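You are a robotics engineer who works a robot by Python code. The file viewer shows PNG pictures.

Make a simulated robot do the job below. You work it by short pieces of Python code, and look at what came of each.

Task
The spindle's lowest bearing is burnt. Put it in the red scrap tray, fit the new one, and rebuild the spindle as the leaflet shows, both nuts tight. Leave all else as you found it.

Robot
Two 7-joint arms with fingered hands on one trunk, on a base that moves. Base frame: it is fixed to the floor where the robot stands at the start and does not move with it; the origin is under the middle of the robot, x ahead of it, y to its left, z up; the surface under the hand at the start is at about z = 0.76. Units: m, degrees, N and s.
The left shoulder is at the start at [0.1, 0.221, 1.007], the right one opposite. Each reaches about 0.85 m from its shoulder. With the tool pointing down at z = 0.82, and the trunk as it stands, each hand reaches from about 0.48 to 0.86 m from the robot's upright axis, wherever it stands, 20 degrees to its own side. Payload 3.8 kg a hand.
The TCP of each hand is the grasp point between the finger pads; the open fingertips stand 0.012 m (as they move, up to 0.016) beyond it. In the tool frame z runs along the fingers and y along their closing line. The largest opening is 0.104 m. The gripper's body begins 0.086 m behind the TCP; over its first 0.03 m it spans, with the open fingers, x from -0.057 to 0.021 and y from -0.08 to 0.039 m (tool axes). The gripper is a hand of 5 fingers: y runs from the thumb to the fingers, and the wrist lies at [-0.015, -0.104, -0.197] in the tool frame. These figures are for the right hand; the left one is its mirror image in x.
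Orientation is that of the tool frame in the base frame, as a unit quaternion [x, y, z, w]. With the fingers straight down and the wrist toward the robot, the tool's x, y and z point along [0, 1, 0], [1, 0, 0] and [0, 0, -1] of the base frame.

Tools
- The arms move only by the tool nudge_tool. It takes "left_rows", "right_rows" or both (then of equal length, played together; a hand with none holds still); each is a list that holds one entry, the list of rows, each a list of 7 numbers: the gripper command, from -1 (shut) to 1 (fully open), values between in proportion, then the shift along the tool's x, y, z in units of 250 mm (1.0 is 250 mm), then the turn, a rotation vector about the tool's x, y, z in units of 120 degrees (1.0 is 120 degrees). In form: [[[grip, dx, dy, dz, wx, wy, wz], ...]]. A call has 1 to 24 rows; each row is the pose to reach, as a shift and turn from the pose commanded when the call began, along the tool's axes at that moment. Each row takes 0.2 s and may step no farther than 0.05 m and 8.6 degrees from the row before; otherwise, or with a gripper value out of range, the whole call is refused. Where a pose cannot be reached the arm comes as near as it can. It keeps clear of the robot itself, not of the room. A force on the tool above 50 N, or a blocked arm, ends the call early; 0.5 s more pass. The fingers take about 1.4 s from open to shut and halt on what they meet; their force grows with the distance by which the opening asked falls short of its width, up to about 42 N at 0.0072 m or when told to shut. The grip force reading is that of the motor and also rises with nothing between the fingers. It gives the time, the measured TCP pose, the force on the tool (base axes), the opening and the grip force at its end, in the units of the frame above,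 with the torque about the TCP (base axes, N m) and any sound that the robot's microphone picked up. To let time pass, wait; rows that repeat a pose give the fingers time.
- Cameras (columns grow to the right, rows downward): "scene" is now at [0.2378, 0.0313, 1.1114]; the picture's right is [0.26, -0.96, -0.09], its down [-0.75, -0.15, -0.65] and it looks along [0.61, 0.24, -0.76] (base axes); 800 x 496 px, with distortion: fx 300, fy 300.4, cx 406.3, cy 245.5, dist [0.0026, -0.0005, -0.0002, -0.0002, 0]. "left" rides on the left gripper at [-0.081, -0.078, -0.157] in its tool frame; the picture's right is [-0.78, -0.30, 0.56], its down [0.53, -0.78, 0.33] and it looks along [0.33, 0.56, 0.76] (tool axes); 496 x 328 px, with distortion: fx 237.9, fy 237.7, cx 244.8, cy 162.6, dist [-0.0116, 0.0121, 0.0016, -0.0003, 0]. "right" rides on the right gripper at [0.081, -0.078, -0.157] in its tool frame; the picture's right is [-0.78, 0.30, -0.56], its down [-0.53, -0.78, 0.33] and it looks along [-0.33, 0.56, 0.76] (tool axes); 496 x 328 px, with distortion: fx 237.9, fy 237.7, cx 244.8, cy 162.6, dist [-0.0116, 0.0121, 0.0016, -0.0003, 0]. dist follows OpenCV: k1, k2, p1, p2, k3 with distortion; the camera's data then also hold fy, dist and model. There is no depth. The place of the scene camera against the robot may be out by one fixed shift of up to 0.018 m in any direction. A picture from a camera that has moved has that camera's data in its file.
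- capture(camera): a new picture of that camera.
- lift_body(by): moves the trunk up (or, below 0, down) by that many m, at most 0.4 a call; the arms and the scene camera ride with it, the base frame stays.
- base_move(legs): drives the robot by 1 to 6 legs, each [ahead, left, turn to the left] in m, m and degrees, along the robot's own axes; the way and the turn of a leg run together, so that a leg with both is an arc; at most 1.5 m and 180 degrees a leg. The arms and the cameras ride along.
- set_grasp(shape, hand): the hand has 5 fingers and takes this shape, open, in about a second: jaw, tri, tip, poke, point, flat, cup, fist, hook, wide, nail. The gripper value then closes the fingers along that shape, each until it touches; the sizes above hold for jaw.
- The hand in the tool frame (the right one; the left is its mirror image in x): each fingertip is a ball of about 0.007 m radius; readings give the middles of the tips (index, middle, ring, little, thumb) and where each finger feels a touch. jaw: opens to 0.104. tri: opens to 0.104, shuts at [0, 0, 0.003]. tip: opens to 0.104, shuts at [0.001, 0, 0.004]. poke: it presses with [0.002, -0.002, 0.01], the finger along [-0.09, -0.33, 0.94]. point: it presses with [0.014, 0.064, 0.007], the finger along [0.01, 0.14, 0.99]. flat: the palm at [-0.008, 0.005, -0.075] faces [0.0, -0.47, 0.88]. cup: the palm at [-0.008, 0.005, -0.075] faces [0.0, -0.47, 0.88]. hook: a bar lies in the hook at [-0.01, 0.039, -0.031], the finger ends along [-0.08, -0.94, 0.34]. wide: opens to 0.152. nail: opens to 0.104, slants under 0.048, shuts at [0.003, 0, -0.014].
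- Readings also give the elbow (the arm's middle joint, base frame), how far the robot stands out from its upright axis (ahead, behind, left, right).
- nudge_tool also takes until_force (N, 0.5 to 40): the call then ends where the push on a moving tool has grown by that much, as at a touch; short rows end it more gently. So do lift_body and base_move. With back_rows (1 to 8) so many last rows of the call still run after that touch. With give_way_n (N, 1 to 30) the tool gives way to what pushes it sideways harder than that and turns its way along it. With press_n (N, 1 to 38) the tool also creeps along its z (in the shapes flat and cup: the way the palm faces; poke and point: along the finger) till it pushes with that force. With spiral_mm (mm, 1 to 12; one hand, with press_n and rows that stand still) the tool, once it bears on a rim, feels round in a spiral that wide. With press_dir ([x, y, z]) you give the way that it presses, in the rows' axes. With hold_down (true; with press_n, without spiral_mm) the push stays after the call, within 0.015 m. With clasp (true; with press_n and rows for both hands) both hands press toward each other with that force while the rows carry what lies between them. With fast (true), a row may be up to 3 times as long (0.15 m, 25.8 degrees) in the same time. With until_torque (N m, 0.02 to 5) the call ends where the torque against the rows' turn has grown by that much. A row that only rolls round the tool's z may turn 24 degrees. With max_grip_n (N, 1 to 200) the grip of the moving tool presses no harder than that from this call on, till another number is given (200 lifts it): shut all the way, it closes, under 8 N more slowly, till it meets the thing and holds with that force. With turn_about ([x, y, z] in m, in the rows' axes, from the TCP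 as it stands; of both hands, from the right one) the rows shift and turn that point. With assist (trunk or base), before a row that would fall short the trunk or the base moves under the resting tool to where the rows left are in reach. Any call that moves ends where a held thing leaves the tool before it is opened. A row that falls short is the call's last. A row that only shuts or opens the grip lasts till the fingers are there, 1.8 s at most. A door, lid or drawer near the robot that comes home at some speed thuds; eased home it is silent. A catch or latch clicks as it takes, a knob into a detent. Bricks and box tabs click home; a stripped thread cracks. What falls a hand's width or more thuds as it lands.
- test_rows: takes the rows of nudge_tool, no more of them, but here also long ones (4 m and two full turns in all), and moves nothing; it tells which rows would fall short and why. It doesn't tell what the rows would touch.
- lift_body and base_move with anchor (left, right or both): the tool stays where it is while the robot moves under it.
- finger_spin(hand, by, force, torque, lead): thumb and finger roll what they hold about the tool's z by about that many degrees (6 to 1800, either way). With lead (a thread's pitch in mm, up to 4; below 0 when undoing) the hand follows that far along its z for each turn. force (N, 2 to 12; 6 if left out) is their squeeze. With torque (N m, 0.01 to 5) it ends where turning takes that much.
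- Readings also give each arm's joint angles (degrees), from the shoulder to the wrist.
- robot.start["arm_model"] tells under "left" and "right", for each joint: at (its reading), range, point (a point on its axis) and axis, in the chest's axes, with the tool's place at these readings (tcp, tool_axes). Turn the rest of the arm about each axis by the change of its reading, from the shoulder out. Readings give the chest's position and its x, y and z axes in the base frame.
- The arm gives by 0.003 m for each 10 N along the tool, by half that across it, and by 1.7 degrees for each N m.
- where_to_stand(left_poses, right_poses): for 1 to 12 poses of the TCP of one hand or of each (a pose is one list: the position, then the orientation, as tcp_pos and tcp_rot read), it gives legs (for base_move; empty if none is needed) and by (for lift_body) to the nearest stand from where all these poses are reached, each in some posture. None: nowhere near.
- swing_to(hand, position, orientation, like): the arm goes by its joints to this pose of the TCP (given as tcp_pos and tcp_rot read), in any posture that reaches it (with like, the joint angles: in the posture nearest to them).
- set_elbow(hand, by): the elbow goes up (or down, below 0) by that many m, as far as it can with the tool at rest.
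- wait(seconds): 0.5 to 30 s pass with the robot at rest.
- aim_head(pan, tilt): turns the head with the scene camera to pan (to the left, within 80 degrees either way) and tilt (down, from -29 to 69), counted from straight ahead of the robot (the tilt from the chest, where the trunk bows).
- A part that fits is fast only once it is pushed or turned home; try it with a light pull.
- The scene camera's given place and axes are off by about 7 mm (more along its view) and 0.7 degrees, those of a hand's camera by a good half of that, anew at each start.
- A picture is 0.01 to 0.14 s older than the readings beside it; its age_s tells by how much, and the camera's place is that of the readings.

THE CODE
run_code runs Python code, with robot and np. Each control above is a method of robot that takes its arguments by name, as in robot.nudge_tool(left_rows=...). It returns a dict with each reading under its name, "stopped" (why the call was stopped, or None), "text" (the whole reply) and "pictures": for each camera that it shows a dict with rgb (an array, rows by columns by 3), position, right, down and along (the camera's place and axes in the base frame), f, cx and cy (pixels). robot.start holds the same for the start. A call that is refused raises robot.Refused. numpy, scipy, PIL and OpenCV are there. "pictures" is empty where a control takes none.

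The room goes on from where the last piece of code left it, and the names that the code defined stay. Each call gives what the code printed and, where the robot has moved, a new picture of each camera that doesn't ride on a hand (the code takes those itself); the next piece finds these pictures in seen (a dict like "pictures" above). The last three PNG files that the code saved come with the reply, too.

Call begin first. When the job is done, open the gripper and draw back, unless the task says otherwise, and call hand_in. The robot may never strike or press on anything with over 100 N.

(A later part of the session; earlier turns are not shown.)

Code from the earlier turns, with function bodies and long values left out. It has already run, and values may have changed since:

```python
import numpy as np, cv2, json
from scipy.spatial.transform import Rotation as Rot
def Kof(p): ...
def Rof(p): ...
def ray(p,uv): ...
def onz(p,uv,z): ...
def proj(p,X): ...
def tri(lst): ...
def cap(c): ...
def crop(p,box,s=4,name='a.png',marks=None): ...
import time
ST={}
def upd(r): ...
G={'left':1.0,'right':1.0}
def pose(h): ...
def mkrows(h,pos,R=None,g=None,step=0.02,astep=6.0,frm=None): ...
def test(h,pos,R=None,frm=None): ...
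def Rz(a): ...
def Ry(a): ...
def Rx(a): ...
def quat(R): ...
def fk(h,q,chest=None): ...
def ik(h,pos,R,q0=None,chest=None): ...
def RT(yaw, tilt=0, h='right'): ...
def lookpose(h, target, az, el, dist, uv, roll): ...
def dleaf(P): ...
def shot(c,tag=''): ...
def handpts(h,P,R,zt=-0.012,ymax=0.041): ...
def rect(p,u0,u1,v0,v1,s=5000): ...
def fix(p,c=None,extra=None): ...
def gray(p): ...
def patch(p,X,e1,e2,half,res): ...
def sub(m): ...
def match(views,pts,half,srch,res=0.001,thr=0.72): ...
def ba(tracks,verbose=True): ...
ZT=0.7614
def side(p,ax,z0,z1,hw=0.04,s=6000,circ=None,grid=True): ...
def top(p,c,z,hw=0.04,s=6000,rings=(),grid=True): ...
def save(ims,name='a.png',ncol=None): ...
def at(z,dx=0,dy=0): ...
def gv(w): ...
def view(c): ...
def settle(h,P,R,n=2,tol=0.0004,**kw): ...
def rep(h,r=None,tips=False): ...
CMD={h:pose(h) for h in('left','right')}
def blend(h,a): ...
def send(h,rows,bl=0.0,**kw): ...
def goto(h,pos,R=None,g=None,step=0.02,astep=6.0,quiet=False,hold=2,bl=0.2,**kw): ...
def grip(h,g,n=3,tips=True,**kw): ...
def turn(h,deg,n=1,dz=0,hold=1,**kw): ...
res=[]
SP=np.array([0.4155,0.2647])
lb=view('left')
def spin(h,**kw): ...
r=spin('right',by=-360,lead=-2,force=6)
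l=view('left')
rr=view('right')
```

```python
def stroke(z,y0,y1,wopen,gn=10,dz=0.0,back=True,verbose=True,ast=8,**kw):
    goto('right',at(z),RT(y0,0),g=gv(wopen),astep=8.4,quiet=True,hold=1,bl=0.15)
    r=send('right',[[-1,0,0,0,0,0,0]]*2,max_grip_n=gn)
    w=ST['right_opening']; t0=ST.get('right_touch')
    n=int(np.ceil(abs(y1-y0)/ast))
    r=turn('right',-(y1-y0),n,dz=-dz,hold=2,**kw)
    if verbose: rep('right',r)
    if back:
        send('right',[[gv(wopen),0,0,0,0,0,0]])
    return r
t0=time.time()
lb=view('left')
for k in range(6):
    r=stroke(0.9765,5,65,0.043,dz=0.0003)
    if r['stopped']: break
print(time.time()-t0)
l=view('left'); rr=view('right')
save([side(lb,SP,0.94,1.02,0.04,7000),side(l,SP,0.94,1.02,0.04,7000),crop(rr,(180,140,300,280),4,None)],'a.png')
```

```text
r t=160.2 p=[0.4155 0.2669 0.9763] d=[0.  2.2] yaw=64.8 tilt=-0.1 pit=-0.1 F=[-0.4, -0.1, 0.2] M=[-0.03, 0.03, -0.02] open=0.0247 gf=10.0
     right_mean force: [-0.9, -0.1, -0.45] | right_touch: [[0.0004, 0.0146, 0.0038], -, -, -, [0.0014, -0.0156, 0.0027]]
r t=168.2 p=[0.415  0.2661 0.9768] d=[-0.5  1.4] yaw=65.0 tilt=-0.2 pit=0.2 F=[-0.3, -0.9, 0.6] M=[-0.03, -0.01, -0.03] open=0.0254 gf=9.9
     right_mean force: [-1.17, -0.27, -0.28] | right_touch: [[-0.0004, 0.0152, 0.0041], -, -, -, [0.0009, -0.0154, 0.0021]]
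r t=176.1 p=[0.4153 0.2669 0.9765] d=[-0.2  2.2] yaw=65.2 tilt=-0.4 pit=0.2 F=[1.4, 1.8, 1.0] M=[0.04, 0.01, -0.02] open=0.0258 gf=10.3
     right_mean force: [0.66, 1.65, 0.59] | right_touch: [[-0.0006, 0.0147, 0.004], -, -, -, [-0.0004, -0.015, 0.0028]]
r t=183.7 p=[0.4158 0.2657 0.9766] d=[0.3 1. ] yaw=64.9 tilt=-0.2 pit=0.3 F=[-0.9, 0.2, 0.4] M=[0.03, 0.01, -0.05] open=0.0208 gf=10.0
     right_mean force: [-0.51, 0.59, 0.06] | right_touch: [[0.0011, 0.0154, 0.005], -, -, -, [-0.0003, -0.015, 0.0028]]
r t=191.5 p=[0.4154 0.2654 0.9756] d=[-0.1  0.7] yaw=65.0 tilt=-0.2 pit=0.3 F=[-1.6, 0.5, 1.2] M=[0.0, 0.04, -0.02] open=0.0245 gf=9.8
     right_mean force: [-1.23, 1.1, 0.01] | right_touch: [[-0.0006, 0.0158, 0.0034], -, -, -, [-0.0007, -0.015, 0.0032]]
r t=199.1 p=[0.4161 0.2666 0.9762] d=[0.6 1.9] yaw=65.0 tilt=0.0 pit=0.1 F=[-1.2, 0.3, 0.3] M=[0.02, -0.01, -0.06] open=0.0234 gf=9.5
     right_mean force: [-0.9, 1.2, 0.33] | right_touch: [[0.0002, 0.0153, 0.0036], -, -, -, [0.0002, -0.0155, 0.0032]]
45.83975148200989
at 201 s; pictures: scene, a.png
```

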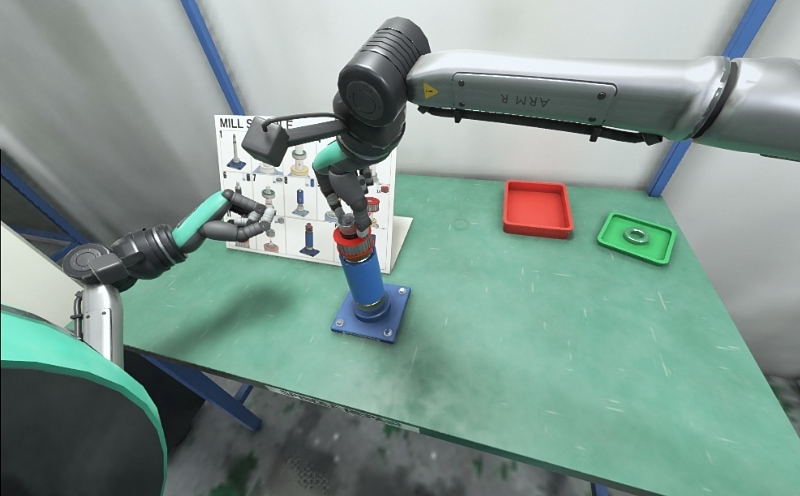

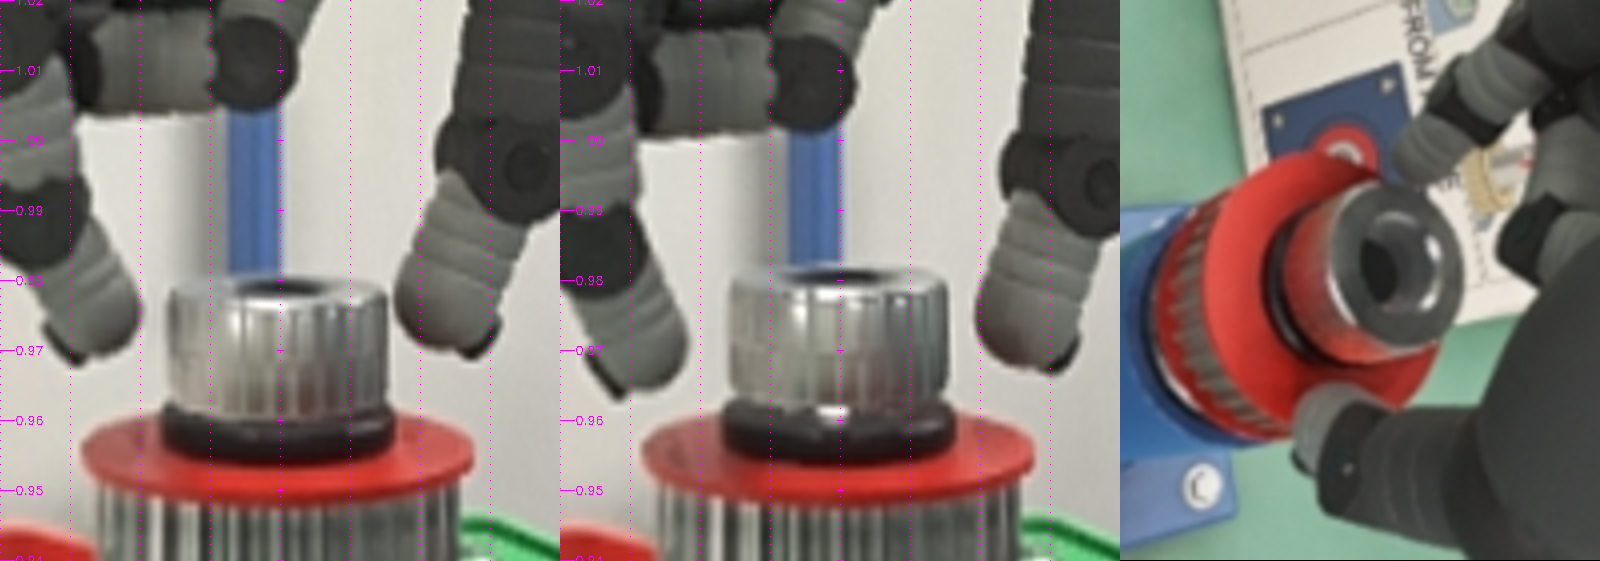

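```python
def mf(h='right'): return np.array(ST.get(h+'_mean force',ST[h+'_force']),float)
def lift(dz,n=1,hold=3,h='right',**kw):
    d=CMD[h][1].T@np.array([0,0,dz])/0.25
    rows=[[G[h],*map(float,d*k/n),0,0,0] for k in range(1,n+1)]; rows+=[rows[-1]]*hold
    return send(h,rows,**kw)
def undo(z,n,wopen,pitch=0.002,y0=5,y1=65):
    for k in range(n):
        r=stroke(z,y0,y1,wopen,dz=pitch*(y1-y0)/360,back=False,verbose=False)
        if r['stopped']: rep('right',r); return z,'stop'
        f0=mf(); m=ST['right_moment'][2]
        r=lift(0.0025); f1=mf()
        z+=pitch*(y1-y0)/360
        print(k,round(z,4),'F',f0,'pull',f1,'Mz',m,ST['right_touch'],r['stopped'])
        if f1[2]>-2.0: return z,'free?'
        lift(-0.0025,hold=1)
        send('right',[[gv(wopen),0,0,0,0,0,0]])
    return z,'on'
zn,s=undo(0.9780,12,0.043); print(zn,s)
l=view('left'); rr=view('right')
save([side(lb,SP,0.94,1.02,0.04,7000),side(l,SP,0.94,1.02,0.04,7000),crop(rr,(180,140,300,280),4,None)],'a.png')
```

```text
0 0.9783 F [-0.03  2.35  0.63] pull [ 1.82  2.41 -2.93] Mz -0.03 [[0.0011, 0.0155, 0.0039], None, None, None, [-0.0007, -0.0146, 0.0037]] None
1 0.9787 F [ 1.67  1.59 -0.07] pull [ 1.73  1.13 -3.49] Mz -0.05 [[0.0013, 0.014, 0.0039], None, None, None, [0.0004, -0.0167, 0.0024]] None
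2 0.979 F [1.16 1.65 0.22] pull [ 0.9   1.46 -4.93] Mz -0.06 [[0.0003, 0.0164, 0.0037], None, None, None, [-0.0016, -0.014, 0.0015]] None
3 0.9793 F [1.31 1.81 0.21] pull [ 0.66  1.8  -1.98] Mz -0.03 [[-0.0002, 0.0148, 0.0037], None, None, None, [-0.0001, -0.0143, 0.0035]] None
0.9793333333333332 free?
at 236 s; pictures: scene, a.png
```

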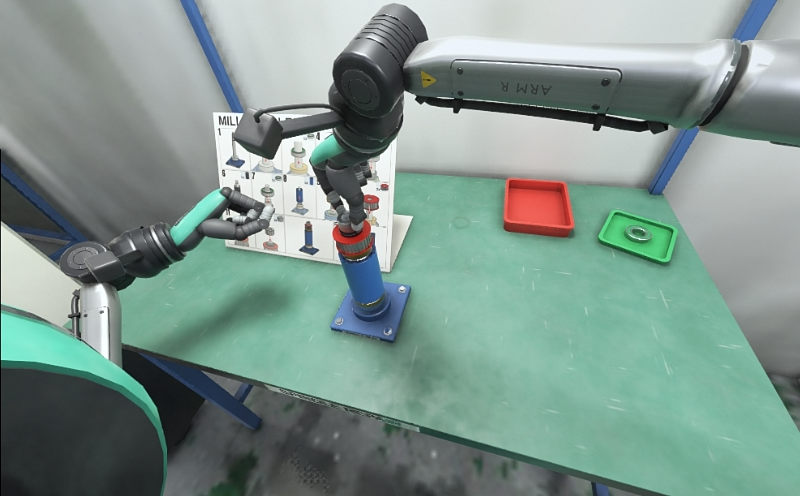

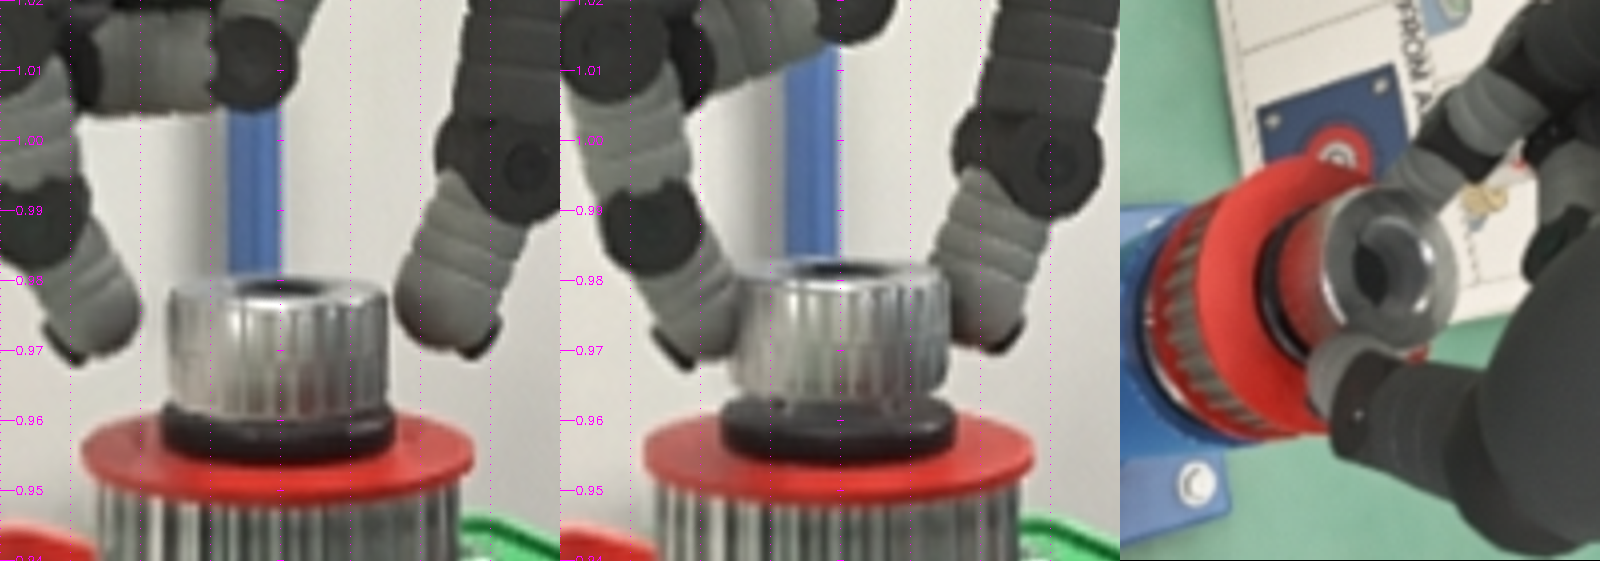

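```python
def undo(z,n,wopen,pitch=0.002,y0=5,y1=65,thr=-2.2):
    for k in range(n):
        r=stroke(z,y0,y1,wopen,dz=pitch*(y1-y0)/360,back=False,verbose=False)
        if r['stopped']: rep('right',r); return z,'stop'
        f0=mf(); m=ST['right_moment'][2]
        r=lift(0.0025); f1=mf(); up=0.0025
        z+=pitch*(y1-y0)/360
        if f1[2]>thr and not r['stopped']: r=lift(0.002); f1=mf(); up+=0.002
        print(k,round(z,4),'F',f0,'pull',up,f1,'Mz',m,ST['right_touch'][0],ST['right_touch'][4],r['stopped'])
        if r['stopped']: return z,'stop'
        if f1[2]>thr: return z,'free?'
        lift(-up,hold=1)
        send('right',[[gv(wopen),0,0,0,0,0,0]])
    return z,'on'
r=lift(0.002); print(mf())
if mf()[2]<-2.2:
    lift(-0.0045); send('right',[[gv(0.043),0,0,0,0,0,0]])
    zn,s=undo(zn,14,0.043); print(zn,s)
l=view('left'); rr=view('right')
save([side(lb,SP,0.94,1.02,0.04,7000),side(l,SP,0.94,1.02,0.04,7000),crop(rr,(180,140,300,280),4,None)],'a.png')
```

```text
[ 0.8   1.65 -5.73]
0 0.9797 F [ 1.83  2.67 -0.58] pull 0.0025 [ 1.77  3.24 -2.53] Mz -0.05 [0.0005, 0.0147, 0.0041] [-0.0007, -0.0152, 0.0027] None
1 0.98 F [0.77 0.2  1.4 ] pull 0.0025 [ 0.97  2.75 -2.35] Mz -0.04 [-0.0003, 0.015, 0.0038] [-0.0012, -0.0152, 0.0024] None
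2 0.9803 F [1.14 0.34 1.17] pull 0.0025 [ 0.36 -0.19 -3.7 ] Mz -0.05 [0.0012, 0.0161, 0.0039] [0.0005, -0.0134, 0.0038] None
3 0.9807 F [3.23 1.81 0.09] pull 0.0025 [ 3.    1.69 -2.66] Mz -0.01 [-0.0002, 0.0149, 0.0041] [0.0016, -0.0149, 0.0028] None
4 0.981 F [1.71 1.39 0.25] pull 0.0025 [ 2.2  0.7 -3.4] Mz -0.01 [0.0009, 0.0152, 0.0053] [0.0001, -0.0152, 0.0032] None
5 0.9813 F [2.1  2.85 0.19] pull 0.0025 [ 1.32  3.11 -2.89] Mz -0.07 [0.0004, 0.0156, 0.0053] [0.0004, -0.0149, 0.003] None
6 0.9817 F [ 0.69  2.87 -2.38] pull 0.0025 [ 0.06  3.64 -5.37] Mz -0.01 [0.0011, 0.0165, 0.0038] [0.0001, -0.0153, 0.0022] None
7 0.982 F [ 2.19  1.14 -0.31] pull 0.0025 [ 2.31  2.23 -3.23] Mz -0.02 [0.0011, 0.0149, 0.0047] [0.0003, -0.0153, 0.0024] None
8 0.9823 F [-0.22  2.37  0.13] pull 0.0025 [-0.03  3.05 -2.66] Mz -0.03 [0.0006, 0.0145, 0.0046] [-0.0015, -0.0146, 0.0032] None
9 0.9827 F [0.05 1.64 0.16] pull 0.0025 [ 0.7   1.55 -3.41] Mz 0.0 [-0.0002, 0.0146, 0.004] [-0.0009, -0.0149, 0.0021] None
10 0.983 F [0.32 0.14 1.4 ] pull 0.0045000000000000005 [ 0.15 -0.36 -0.32] Mz 0.04 [0.0007, 0.0149, 0.0035] [-0.0001, -0.0155, 0.0028] None
0.9829999999999994 free?
at 340 s; pictures: scene, a.png
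```

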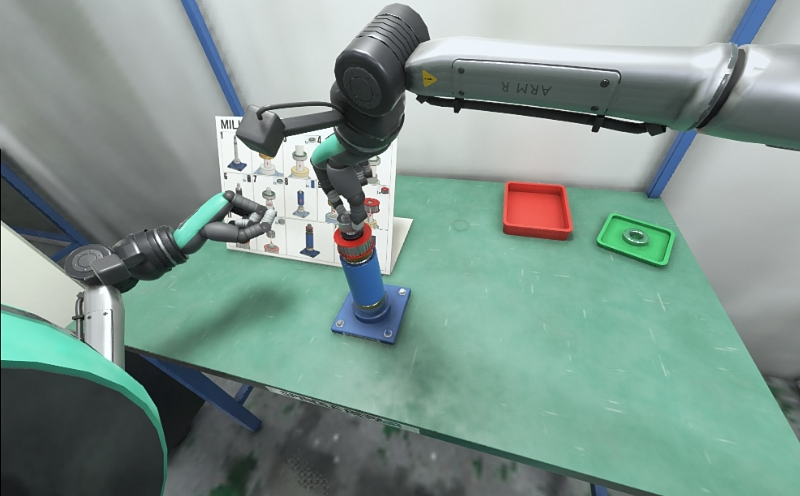

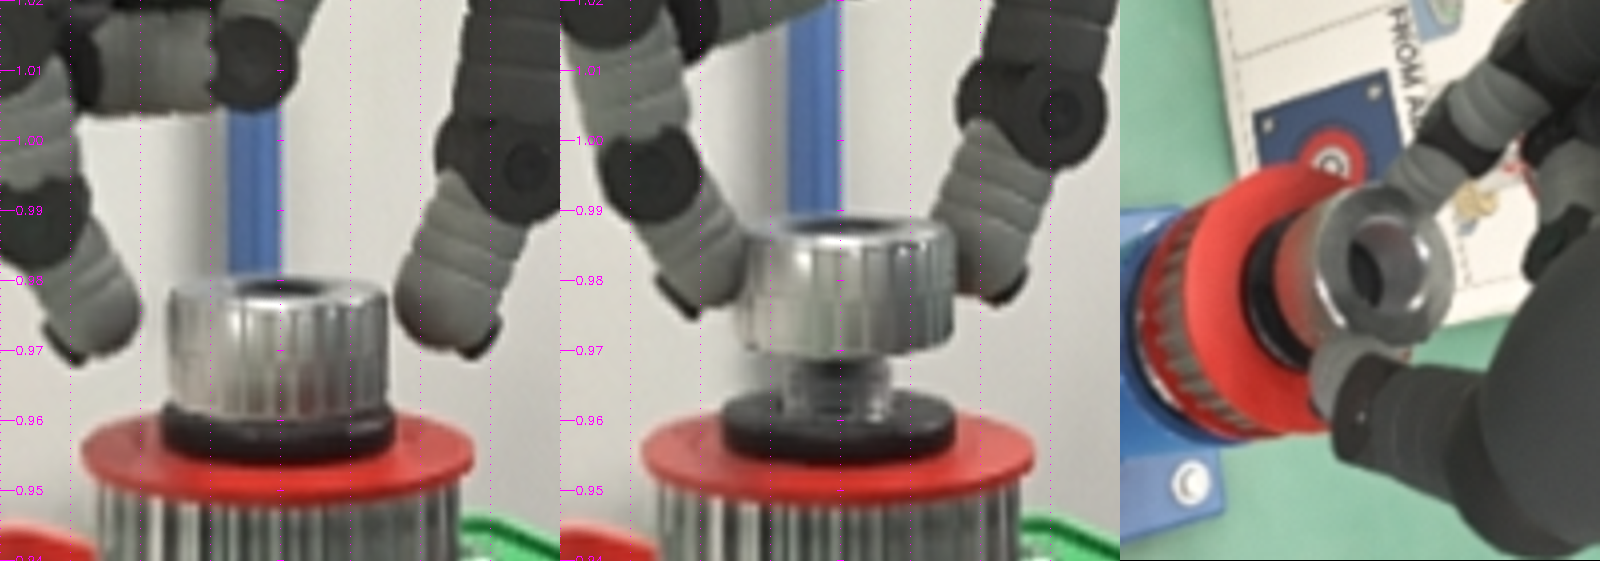

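```python
REF={}
REF['nut_free']=dict(cmd=CMD['right'],img=rr,left=l)
r=lift(0.03,n=8,until_force=4); rep('right',r,True)
REF['nut']=view('right')
SPOT=dict(nut=(0.60,0.075),washer=(0.60,-0.01),pulley=(0.505,0.115),bnut=(0.505,0.02),housing=(0.60,0.185),b3=(0.41,0.04),long=(0.61,-0.115),b2=(0.51,-0.10),short=(0.415,-0.09))
for k,(x,y) in SPOT.items():
    tl=35 if k in('long','b2','short') else 0
    for yaw in (0,20):
        q,e,pts=ik('right',np.array([x,y,0.86 if k=='housing' else 0.772]),RT(yaw,tl)); print(k,yaw,np.round(q),round(e,1),pts[3])
s=view('scene')
crop(s,(300,150,800,496),3,'a.png',marks=[u for x,y in SPOT.values() for u in proj(s,[[x+0.025*np.cos(a),y+0.025*np.sin(a),ZT] for a in np.arange(0,6.28,0.2)])]);
```

```text
r t=342.8 p=[0.4144 0.2663 1.0171] d=[-1.1  1.6] yaw=65.0 tilt=-0.0 pit=-0.2 F=[0.1, 0.0, -0.2] M=[0.0, -0.05, 0.0] open=0.0252 gf=10.0
     right_mean force: [-0.21, -0.03, -0.81] | right_touch: [[0.0009, 0.015, 0.0042], -, -, -, [-0.0008, -0.0153, 0.0032]]
     tips=[0.0014, 0.0193, 0.0044],[-0.0076, -0.0024, -0.0573],[-0.0007, -0.02, 0.003] J=[111.9, -6.1, -87.6, 79.9, -93.0, 59.1, -154.5]
nut 0 [  92.    4. -107.   69. -130.   61.  -97.] 0.0 [ 0.3451 -0.2119  1.0782]
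nut 20 [  91.    9. -106.   72. -127.   48. -118.] 0.0 [ 0.3442 -0.2406  1.0754]
washer 0 [  93.   19. -107.   82. -133.   59.  -98.] 0.0 [ 0.3379 -0.2903  1.084 ]
washer 20 [  91.   24. -105.   83. -129.   46. -122.] 0.0 [ 0.3297 -0.3151  1.078 ]
pulley 0 [  94.    2. -111.   85. -133.   71.  -81.] 0.0 [ 0.3462 -0.202   1.0886]
pulley 20 [  92.    9. -108.   89. -136.   59. -100.] 0.0 [ 0.3453 -0.2373  1.0808]
bnut 0 [  96.   19. -112.  101. -138.   69.  -81.] 0.0 [ 0.3389 -0.2926  1.096 ]
bnut 20 [  90.   27. -106.  103. -141.   58. -105.] 0.0 [ 0.3237 -0.3293  1.0737]
housing 0 [  96.  -17. -100.   47. -121.   67. -106.] 0.0 [ 0.3255 -0.1077  1.1061]
housing 20 [  97.  -10. -100.   54. -117.   56. -125.] 0.0 [ 0.3378 -0.1428  1.1076]
b3 0 [ 100.   14. -118.  115. -139.   77.  -64.] 0.0 [ 0.3456 -0.2665  1.1169]
b3 20 [  92.   25. -112.  118. -147.   68.  -89.] 0.0 [ 0.3288 -0.3193  1.081 ]
long 0 [  75.   48.  -89.   86. -112.   23. -122.] 0.0 [ 0.2527 -0.4197  1.036 ]
long 20 [  59.   40.  -60.   75.  -90.   43. -172.] 14.4 [ 0.2476 -0.3907  0.9821]
b2 0 [  45.   57.  -61.  110. -138.   34. -111.] 0.0 [ 0.1734 -0.4509  0.9857]
b2 20 [  60.   56.  -74.   99.  -92.   30. -160.] 0.0 [ 0.205  -0.4485  1.0148]
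short 0 [   7.   53.  -31.  128. -150.   44. -116.] 0.0 [ 0.0742 -0.4444  0.9358]
short 20 [  63.   68.  -87.  119. -115.   22. -134.] 0.0 [ 0.1667 -0.4813  1.046 ]
at 343 s; pictures: scene, a.png
```

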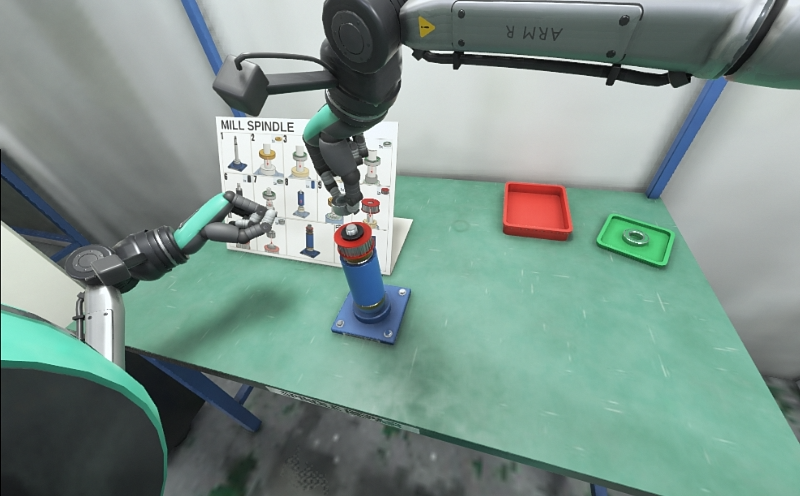

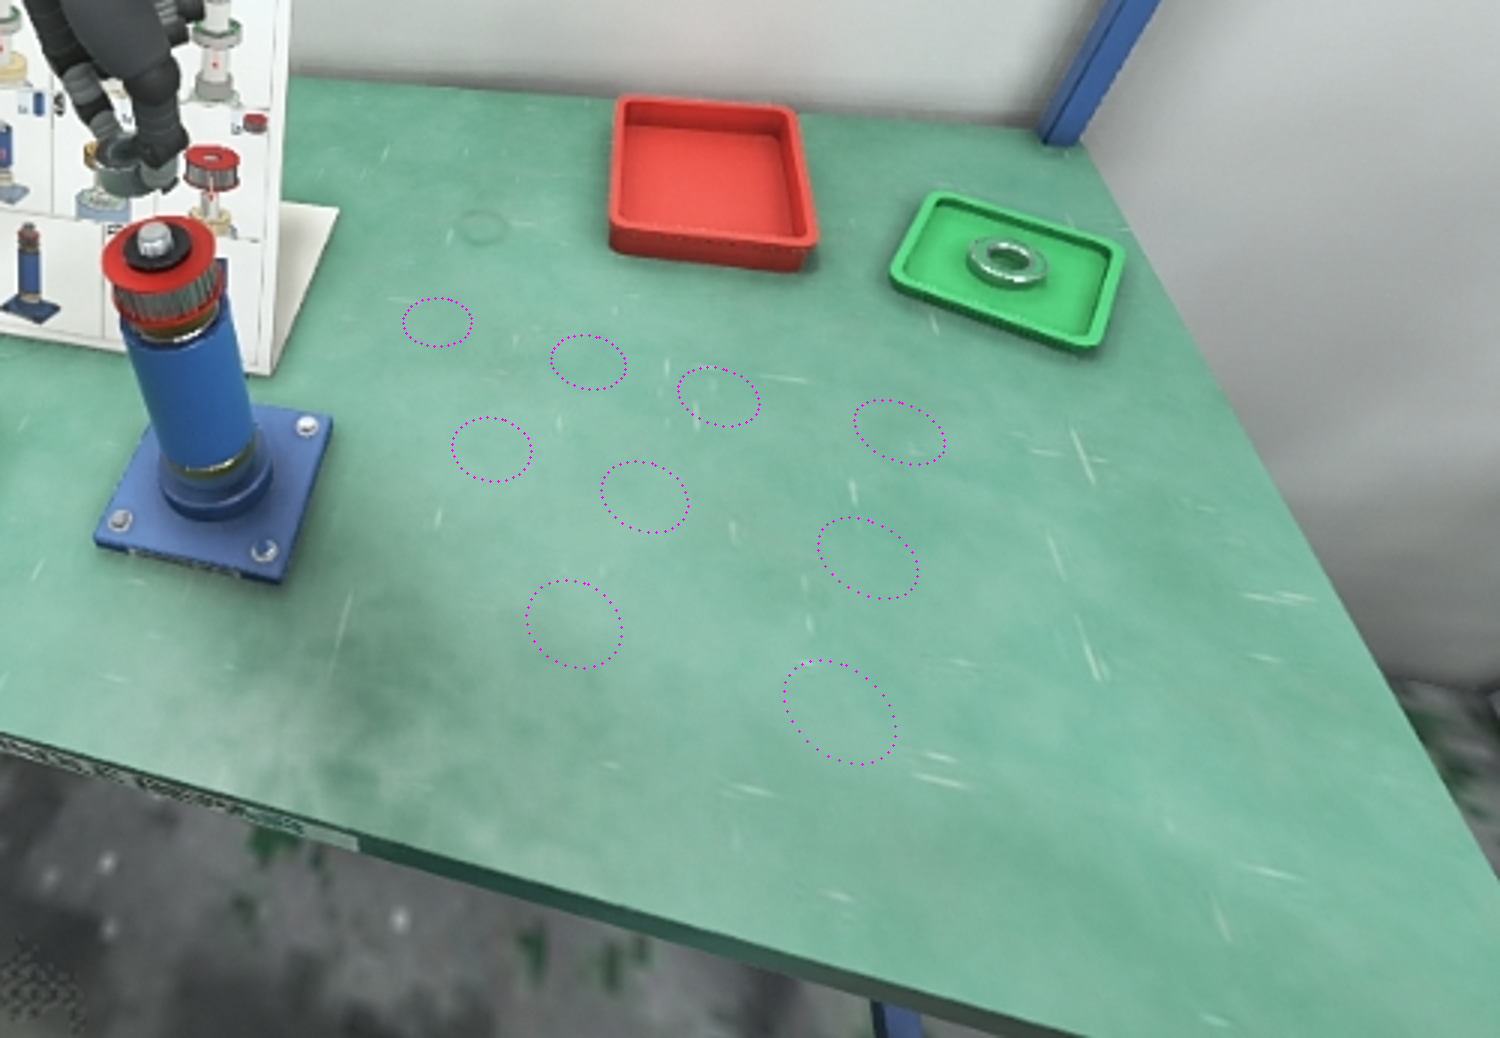

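```python
PARK={}
def down(zmin,step=0.001,f=2.0,h='right',quiet=False,xy=None):
    P,R=CMD[h]; P=P.copy()
    if xy is not None: P[:2]=xy
    P[2]=zmin
    return goto(h,P,R,step=step,until_force=f,hold=0,bl=0,quiet=quiet)
def putdown(name,ztouch,R,wopen,zsafe=None,f=2.0):
    x,y=SPOT[name]; z0=zsafe or CMD['right'][0][2]
    goto('right',[x,y,z0],R,step=0.025,quiet=True)
    r=goto('right',[x,y,ztouch+0.025],R,step=0.025,quiet=True)
    if r['stopped']: return
    r=goto('right',[x,y,ztouch+0.006],R,step=0.004,until_force=4,quiet=True)
    if r['stopped']: return
    r=down(ztouch-0.005,0.0008,f)
    r=grip('right',G['right'],n=3)
    PARK[name]=dict(P=np.array([x,y,pose('right')[0][2]]),meas=pose('right'),R=R,held=view('right'),F=mf())
    return r
def release(name,wopen,up=0.03):
    grip('right',gv(wopen),n=2,tips=False)
    PARK[name]['open']=view('right'); PARK[name]['w']=wopen
    P=CMD['right'][0].copy(); P[2]+=up
    goto('right',P,step=0.006)
    PARK[name]['above']=view('right')
putdown('nut',0.777,RT(10,0),0.045)
crop(PARK['nut']['held'],(150,110,330,300),4,'a.png');
```

```text
r t=352.6 p=[0.6001 0.0752 0.7747] d=[ 184.6 -189.5] yaw=10.2 tilt=-0.0 pit=0.2 F=[-0.6, 0.8, -0.2] M=[0.04, -0.02, -0.01] open=0.0248 gf=10.2 STOP=stopped in row 13 (right hand): the force on the tool changed by as much as was asked; the commanded pose now lies on the row's line, as far along as the tool got
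     right_touch: [[0.0008, 0.0153, 0.004], -, -, -, [-0.0006, -0.0143, 0.0023]] | stopped in row 13 (right hand): the force on the tool changed by as much as was asked; the commanded pose now lies on the row's line, as far along as the tool got
r t=353.5 p=[0.6001 0.0752 0.7746] d=[ 184.6 -189.5] yaw=10.2 tilt=-0.0 pit=0.2 F=[-0.3, -0.8, 0.8] M=[-0.01, 0.01, -0.01] open=0.0254 gf=9.9
     right_mean force: [-0.23, -0.06, 1.04] | right_touch: [[0.0007, 0.0149, 0.0037], -, -, -, [-0.0009, -0.0146, 0.0029]]
     tips=[0.0002, 0.0188, 0.0032],[-0.0076, -0.0024, -0.0573],[-0.0011, -0.0212, 0.0031] J=[96.6, 5.8, -113.0, 72.3, -125.4, 51.5, -102.8]
at 354 s; pictures: scene, a.png
```

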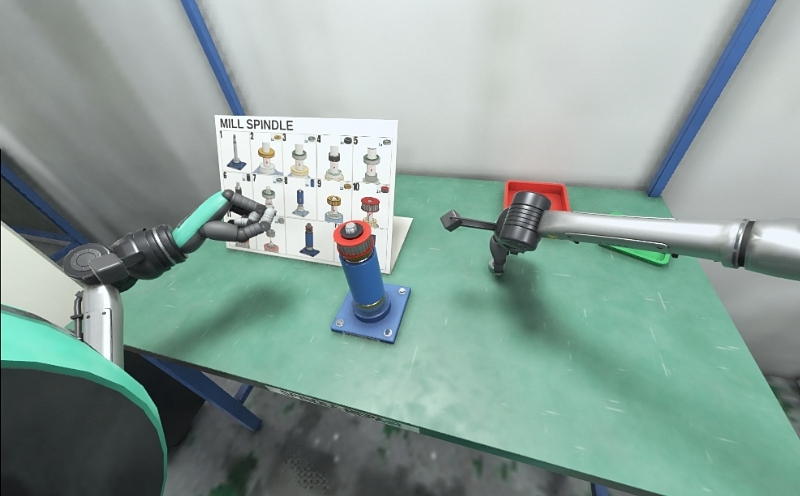

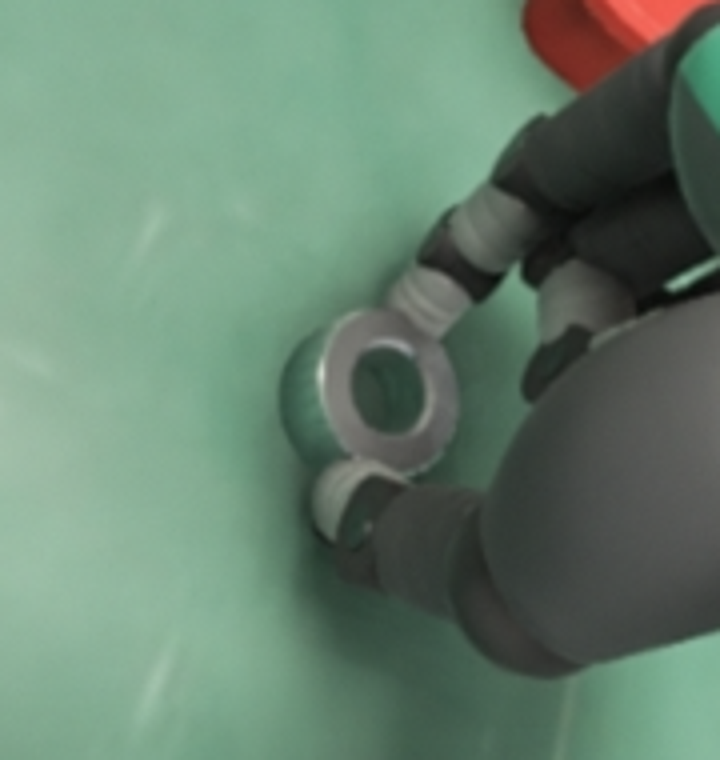

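```python
release('nut',0.046)
P=CMD['right'][0].copy(); P[2]=1.02
goto('right',P,step=0.03,quiet=True)
goto('right',at(1.02),RT(40,0),step=0.03,g=gv(0.041))
goto('right',at(0.99),RT(40,0),step=0.01)
l=view('left'); rr=view('right')
save([side(l,SP,0.94,1.02,0.04,7000),top(rr,SP,0.9622,0.035,8000,rings=(0.0165,)),crop(PARK['nut']['above'],(180,140,300,280),4,None)],'a.png')
```

```text
r t=355.4 p=[0.6001 0.0753 0.7743] d=[ 184.6 -189.4] yaw=10.2 tilt=-0.0 pit=0.2 F=[0.0, 0.0, 0.2] M=[0.01, 0.0, -0.02] open=0.0458 gf=0.1
     right_mean force: [-0.1, -0.19, 0.08]
r t=357.0 p=[0.5992 0.0763 0.8056] d=[ 183.7 -188.4] yaw=10.2 tilt=-0.0 pit=0.2 F=[-0.7, 0.2, 0.0] M=[0.06, 0.03, 0.0] open=0.0458 gf=0.0
     right_mean force: [0.2, 0.19, -0.17]
r t=361.6 p=[0.419  0.2655 1.0193] d=[3.5 0.8] yaw=39.7 tilt=0.1 pit=-0.3 F=[0.3, -0.2, 0.1] M=[-0.02, 0.02, -0.03] open=0.0406 gf=0.0
     right_mean force: [-0.54, -0.05, -0.1]
r t=363.0 p=[0.4167 0.265  0.9907] d=[1.2 0.3] yaw=39.7 tilt=0.1 pit=-0.3 F=[0.1, 0.9, -0.6] M=[0.0, -0.02, -0.01] open=0.0406 gf=0.1
     right_mean force: [0.08, 0.02, -0.25]
at 363 s; pictures: scene, a.png
```

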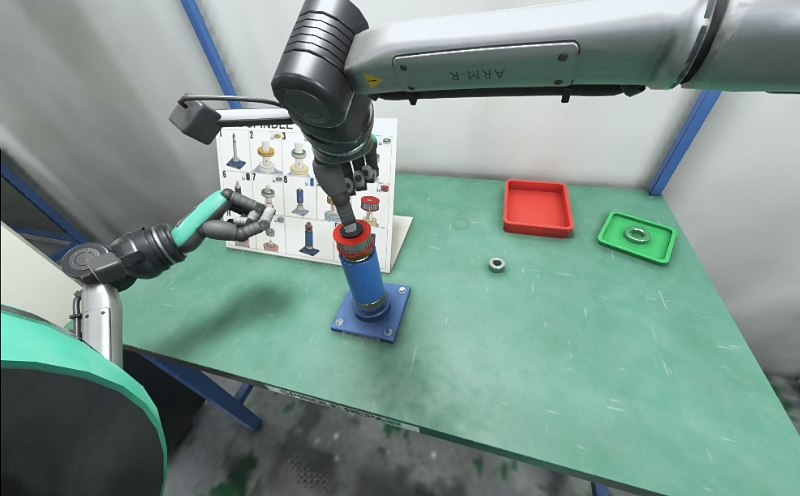

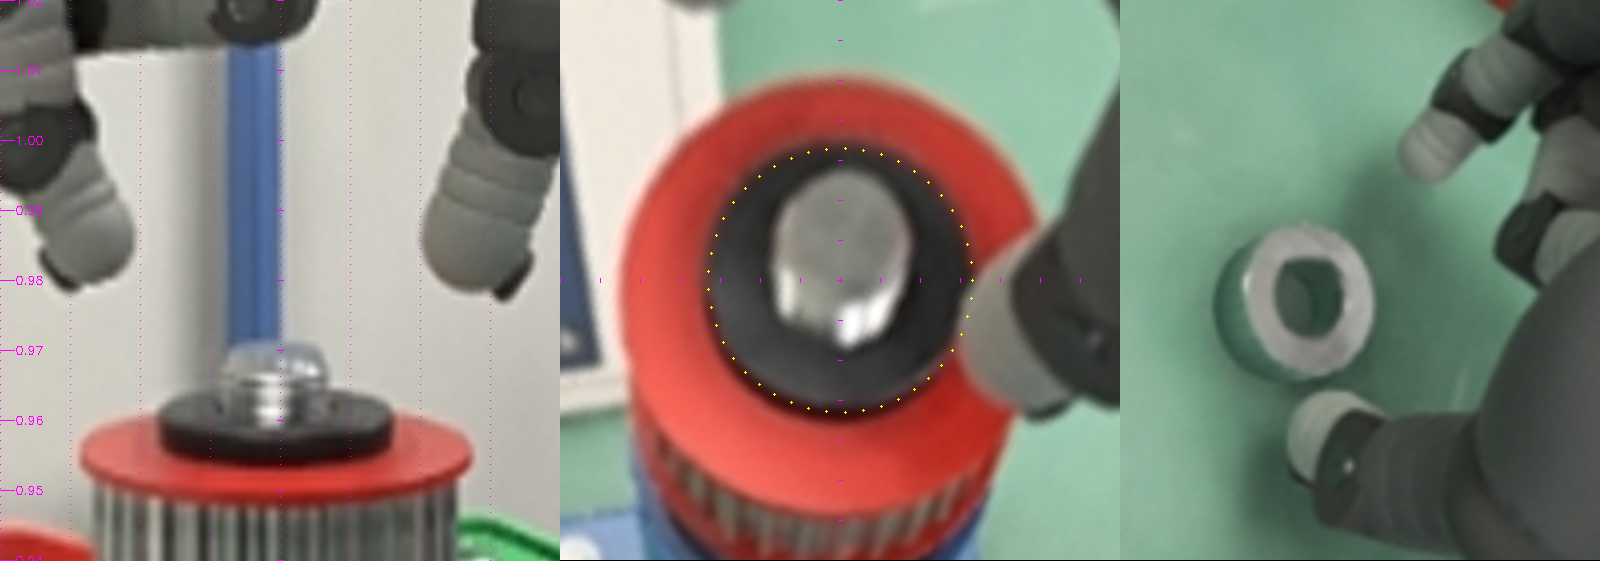

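```python
goto('right',at(0.974),RT(40,0),step=0.004,g=gv(0.037),until_force=3)
r=down(0.963,0.0008,1.5)
l0=view('left')
r=grip('right',-1,max_grip_n=6)
l=view('left'); rr=view('right')
save([side(l0,SP,0.94,1.02,0.04,7000),side(l,SP,0.94,1.02,0.04,7000),crop(rr,(180,140,300,280),4,None)],'a.png')
```

```text
r t=364.8 p=[0.4159 0.2668 0.9722] d=[0.4 2.1] yaw=39.7 tilt=0.0 pit=0.0 F=[0.9, -0.3, 1.0] M=[-0.01, -0.02, 0.01] open=0.0388 gf=0.1
     right_mean force: [0.21, 0.15, 0.28]
r t=367.9 p=[0.4162 0.2651 0.9674] d=[0.7 0.4] yaw=39.7 tilt=0.0 pit=0.0 F=[-0.7, 0.4, 3.5] M=[0.06, -0.06, -0.06] open=0.035 gf=0.1 STOP=stopped in row 13 (right hand): the force on the tool changed by as much as was asked; the commanded pose now lies on the row's line, as far along as the tool got
     right_touch: [[0.0001, 0.0253, 0.0104], -, -, -, -] | stopped in row 13 (right hand): the force on the tool changed by as much as was asked; the commanded pose now lies on the row's line, as far along as the tool got
r t=369.2 p=[0.416  0.2652 0.9673] d=[0.5 0.5] yaw=39.7 tilt=0.0 pit=0.0 F=[1.7, 0.6, 1.2] M=[0.03, 0.0, 0.03] open=0.0344 gf=5.7
     right_mean force: [0.93, 0.91, 1.37] | right_touch: [[-0.0045, 0.0259, 0.0105], -, -, -, [-0.005, -0.027, 0.0111]]
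     tips=[-0.0006, 0.0253, 0.0037],[-0.0092, -0.0041, -0.0538],[0.0, -0.0263, 0.0027] J=[109.9, -9.9, -92.5, 84.0, -111.2, 66.5, -118.6]
at 369 s; pictures: scene, a.png
```

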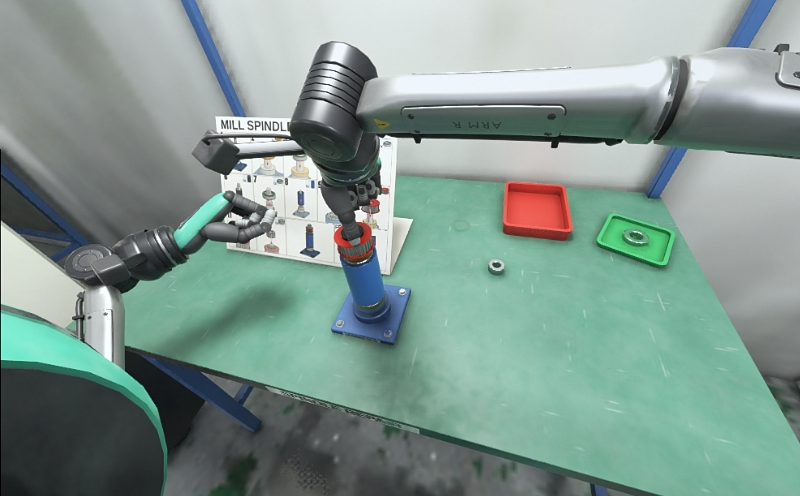

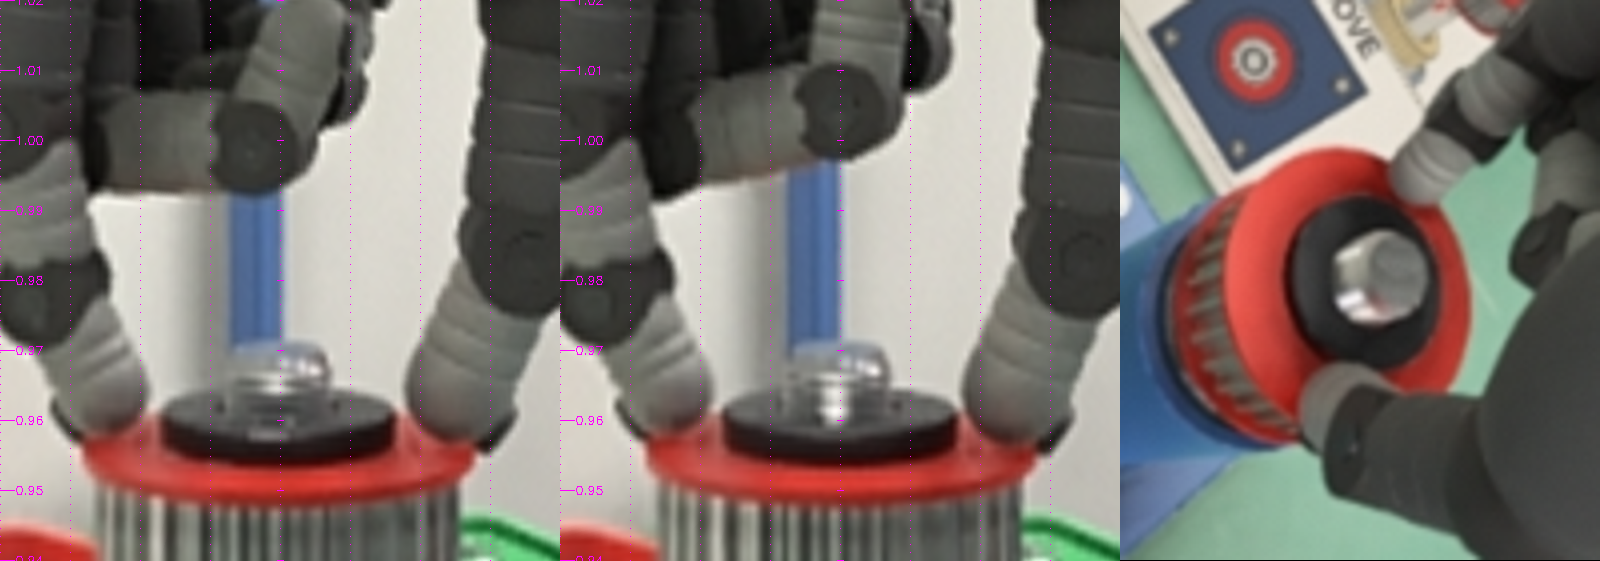

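```python
r=lift(0.0012,hold=6); rep('right',r,True)
l=view('left'); rr=view('right')
save([side(l,SP,0.94,1.02,0.04,7000),crop(rr,(180,140,300,280),4,None)],'a.png')
```

```text
r t=370.7 p=[0.4159 0.2651 0.9674] d=[0.4 0.4] yaw=39.7 tilt=0.0 pit=0.0 F=[1.2, 0.5, -1.3] M=[0.04, 0.0, 0.02] open=0.0339 gf=6.5
     right_mean force: [1.66, 0.82, -0.85] | right_touch: [[-0.0049, 0.0263, 0.0106], -, -, -, [-0.0045, -0.0268, 0.0111]]
     tips=[-0.0006, 0.0253, 0.0037],[-0.0082, -0.0028, -0.0592],[0.0, -0.0263, 0.0027] J=[110.0, -9.9, -92.4, 84.1, -111.2, 66.5, -118.6]
at 371 s; pictures: scene, a.png
```

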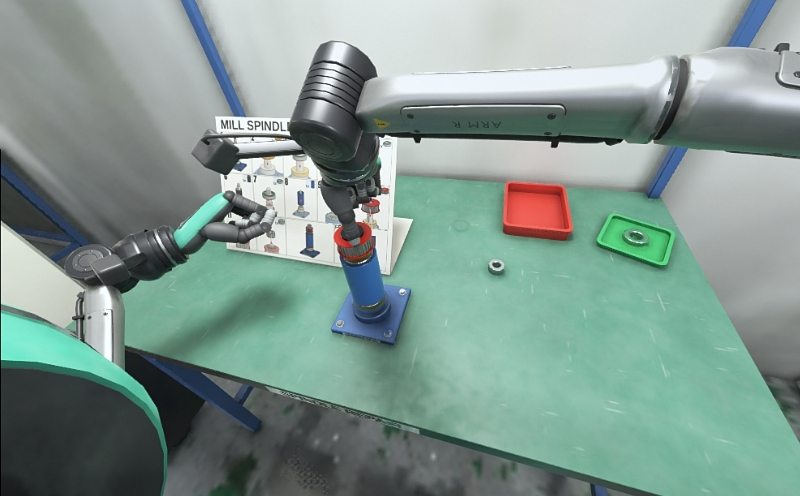

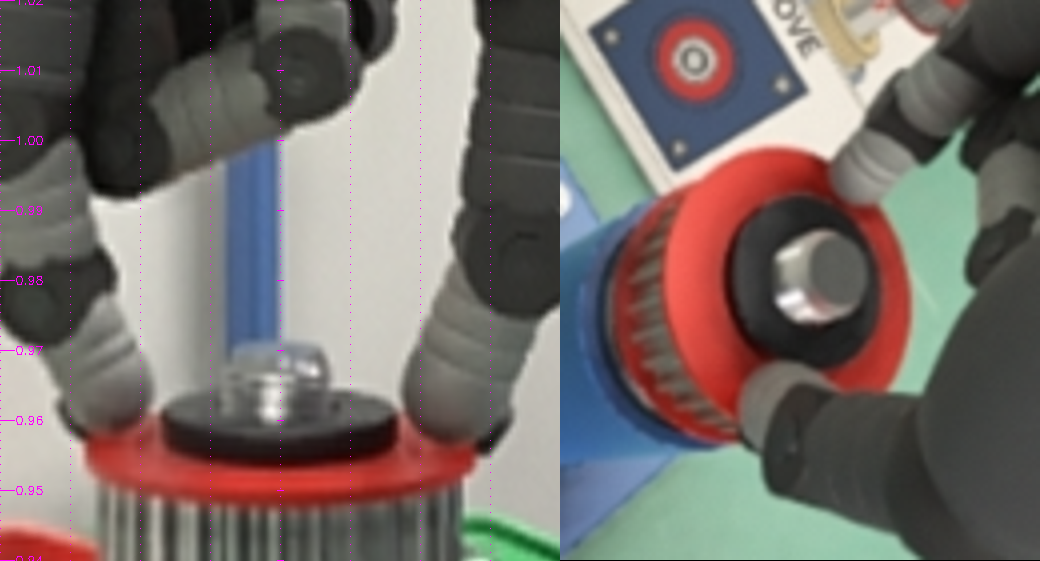

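```python
grip('right',gv(0.041),n=2)
goto('right',at(0.976),RT(40,0),step=0.004)
grip('right',gv(0.0325),n=3)
r=down(0.963,0.0008,1.5)
l0=view('left')
r=grip('right',-1,max_grip_n=6,n=4)
l=view('left'); rr=view('right')
save([side(l0,SP,0.94,1.02,0.04,7000),side(l,SP,0.94,1.02,0.04,7000),crop(rr,(180,140,300,280),4,None)],'a.png')
```

```text
r t=371.9 p=[0.4151 0.2655 0.9692] d=[-0.4  0.8] yaw=39.7 tilt=-0.2 pit=-0.1 F=[0.8, 0.6, -0.7] M=[0.03, 0.01, -0.02] open=0.0404 gf=0.0
     right_mean force: [0.87, 0.03, -0.44]
     tips=[0.0, 0.0281, 0.0043],[-0.0082, -0.0028, -0.0473],[-0.0001, -0.0282, 0.0029] J=[110.0, -10.0, -92.3, 83.9, -111.0, 66.6, -118.7]
r t=372.8 p=[0.4151 0.2658 0.9747] d=[-0.4  1.1] yaw=40.2 tilt=-0.2 pit=-0.2 F=[0.0, -0.3, 0.3] M=[0.04, 0.0, 0.01] open=0.0404 gf=0.1
     right_mean force: [-0.1, -0.13, 0.04]
r t=374.3 p=[0.4149 0.2659 0.9747] d=[-0.6  1.2] yaw=40.2 tilt=-0.2 pit=-0.2 F=[0.5, 0.7, 0.1] M=[0.0, 0.0, 0.0] open=0.0303 gf=0.0
     right_mean force: [0.43, -0.17, -0.04]
     tips=[-0.0011, 0.0238, 0.0038],[-0.0096, -0.0041, -0.0469],[-0.0001, -0.0238, 0.0029] J=[110.5, -9.7, -91.7, 84.0, -110.3, 66.9, -119.7]
r t=376.7 p=[0.4146 0.2646 0.9693] d=[-0.9 -0.1] yaw=40.2 tilt=-0.2 pit=-0.2 F=[0.6, -0.2, 0.0] M=[-0.02, -0.02, 0.0] open=0.0339 gf=0.0 STOP=stopped in row 10 (right hand): the force on the tool changed by as much as was asked; the commanded pose now lies on the row's line, as far along as the tool got
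     stopped in row 10 (right hand): the force on the tool changed by as much as was asked; the commanded pose now lies on the row's line, as far along as the tool got
r t=378.4 p=[0.415  0.2658 0.9715] d=[-0.5  1.1] yaw=40.1 tilt=0.0 pit=0.1 F=[0.7, 0.4, 3.6] M=[0.0, -0.03, 0.01] open=0.0231 gf=5.8
     right_mean force: [0.6, 0.18, 2.29] | right_touch: [[0.0004, 0.0168, 0.0097], -, -, -, [0.0004, -0.0159, 0.0094]]
     tips=[0.0011, 0.016, 0.0029],[-0.0081, -0.0041, -0.0568],[-0.0001, -0.0155, 0.0017] J=[110.2, -9.7, -92.1, 84.2, -110.9, 66.5, -119.1]
at 378 s; pictures: scene, a.png
```

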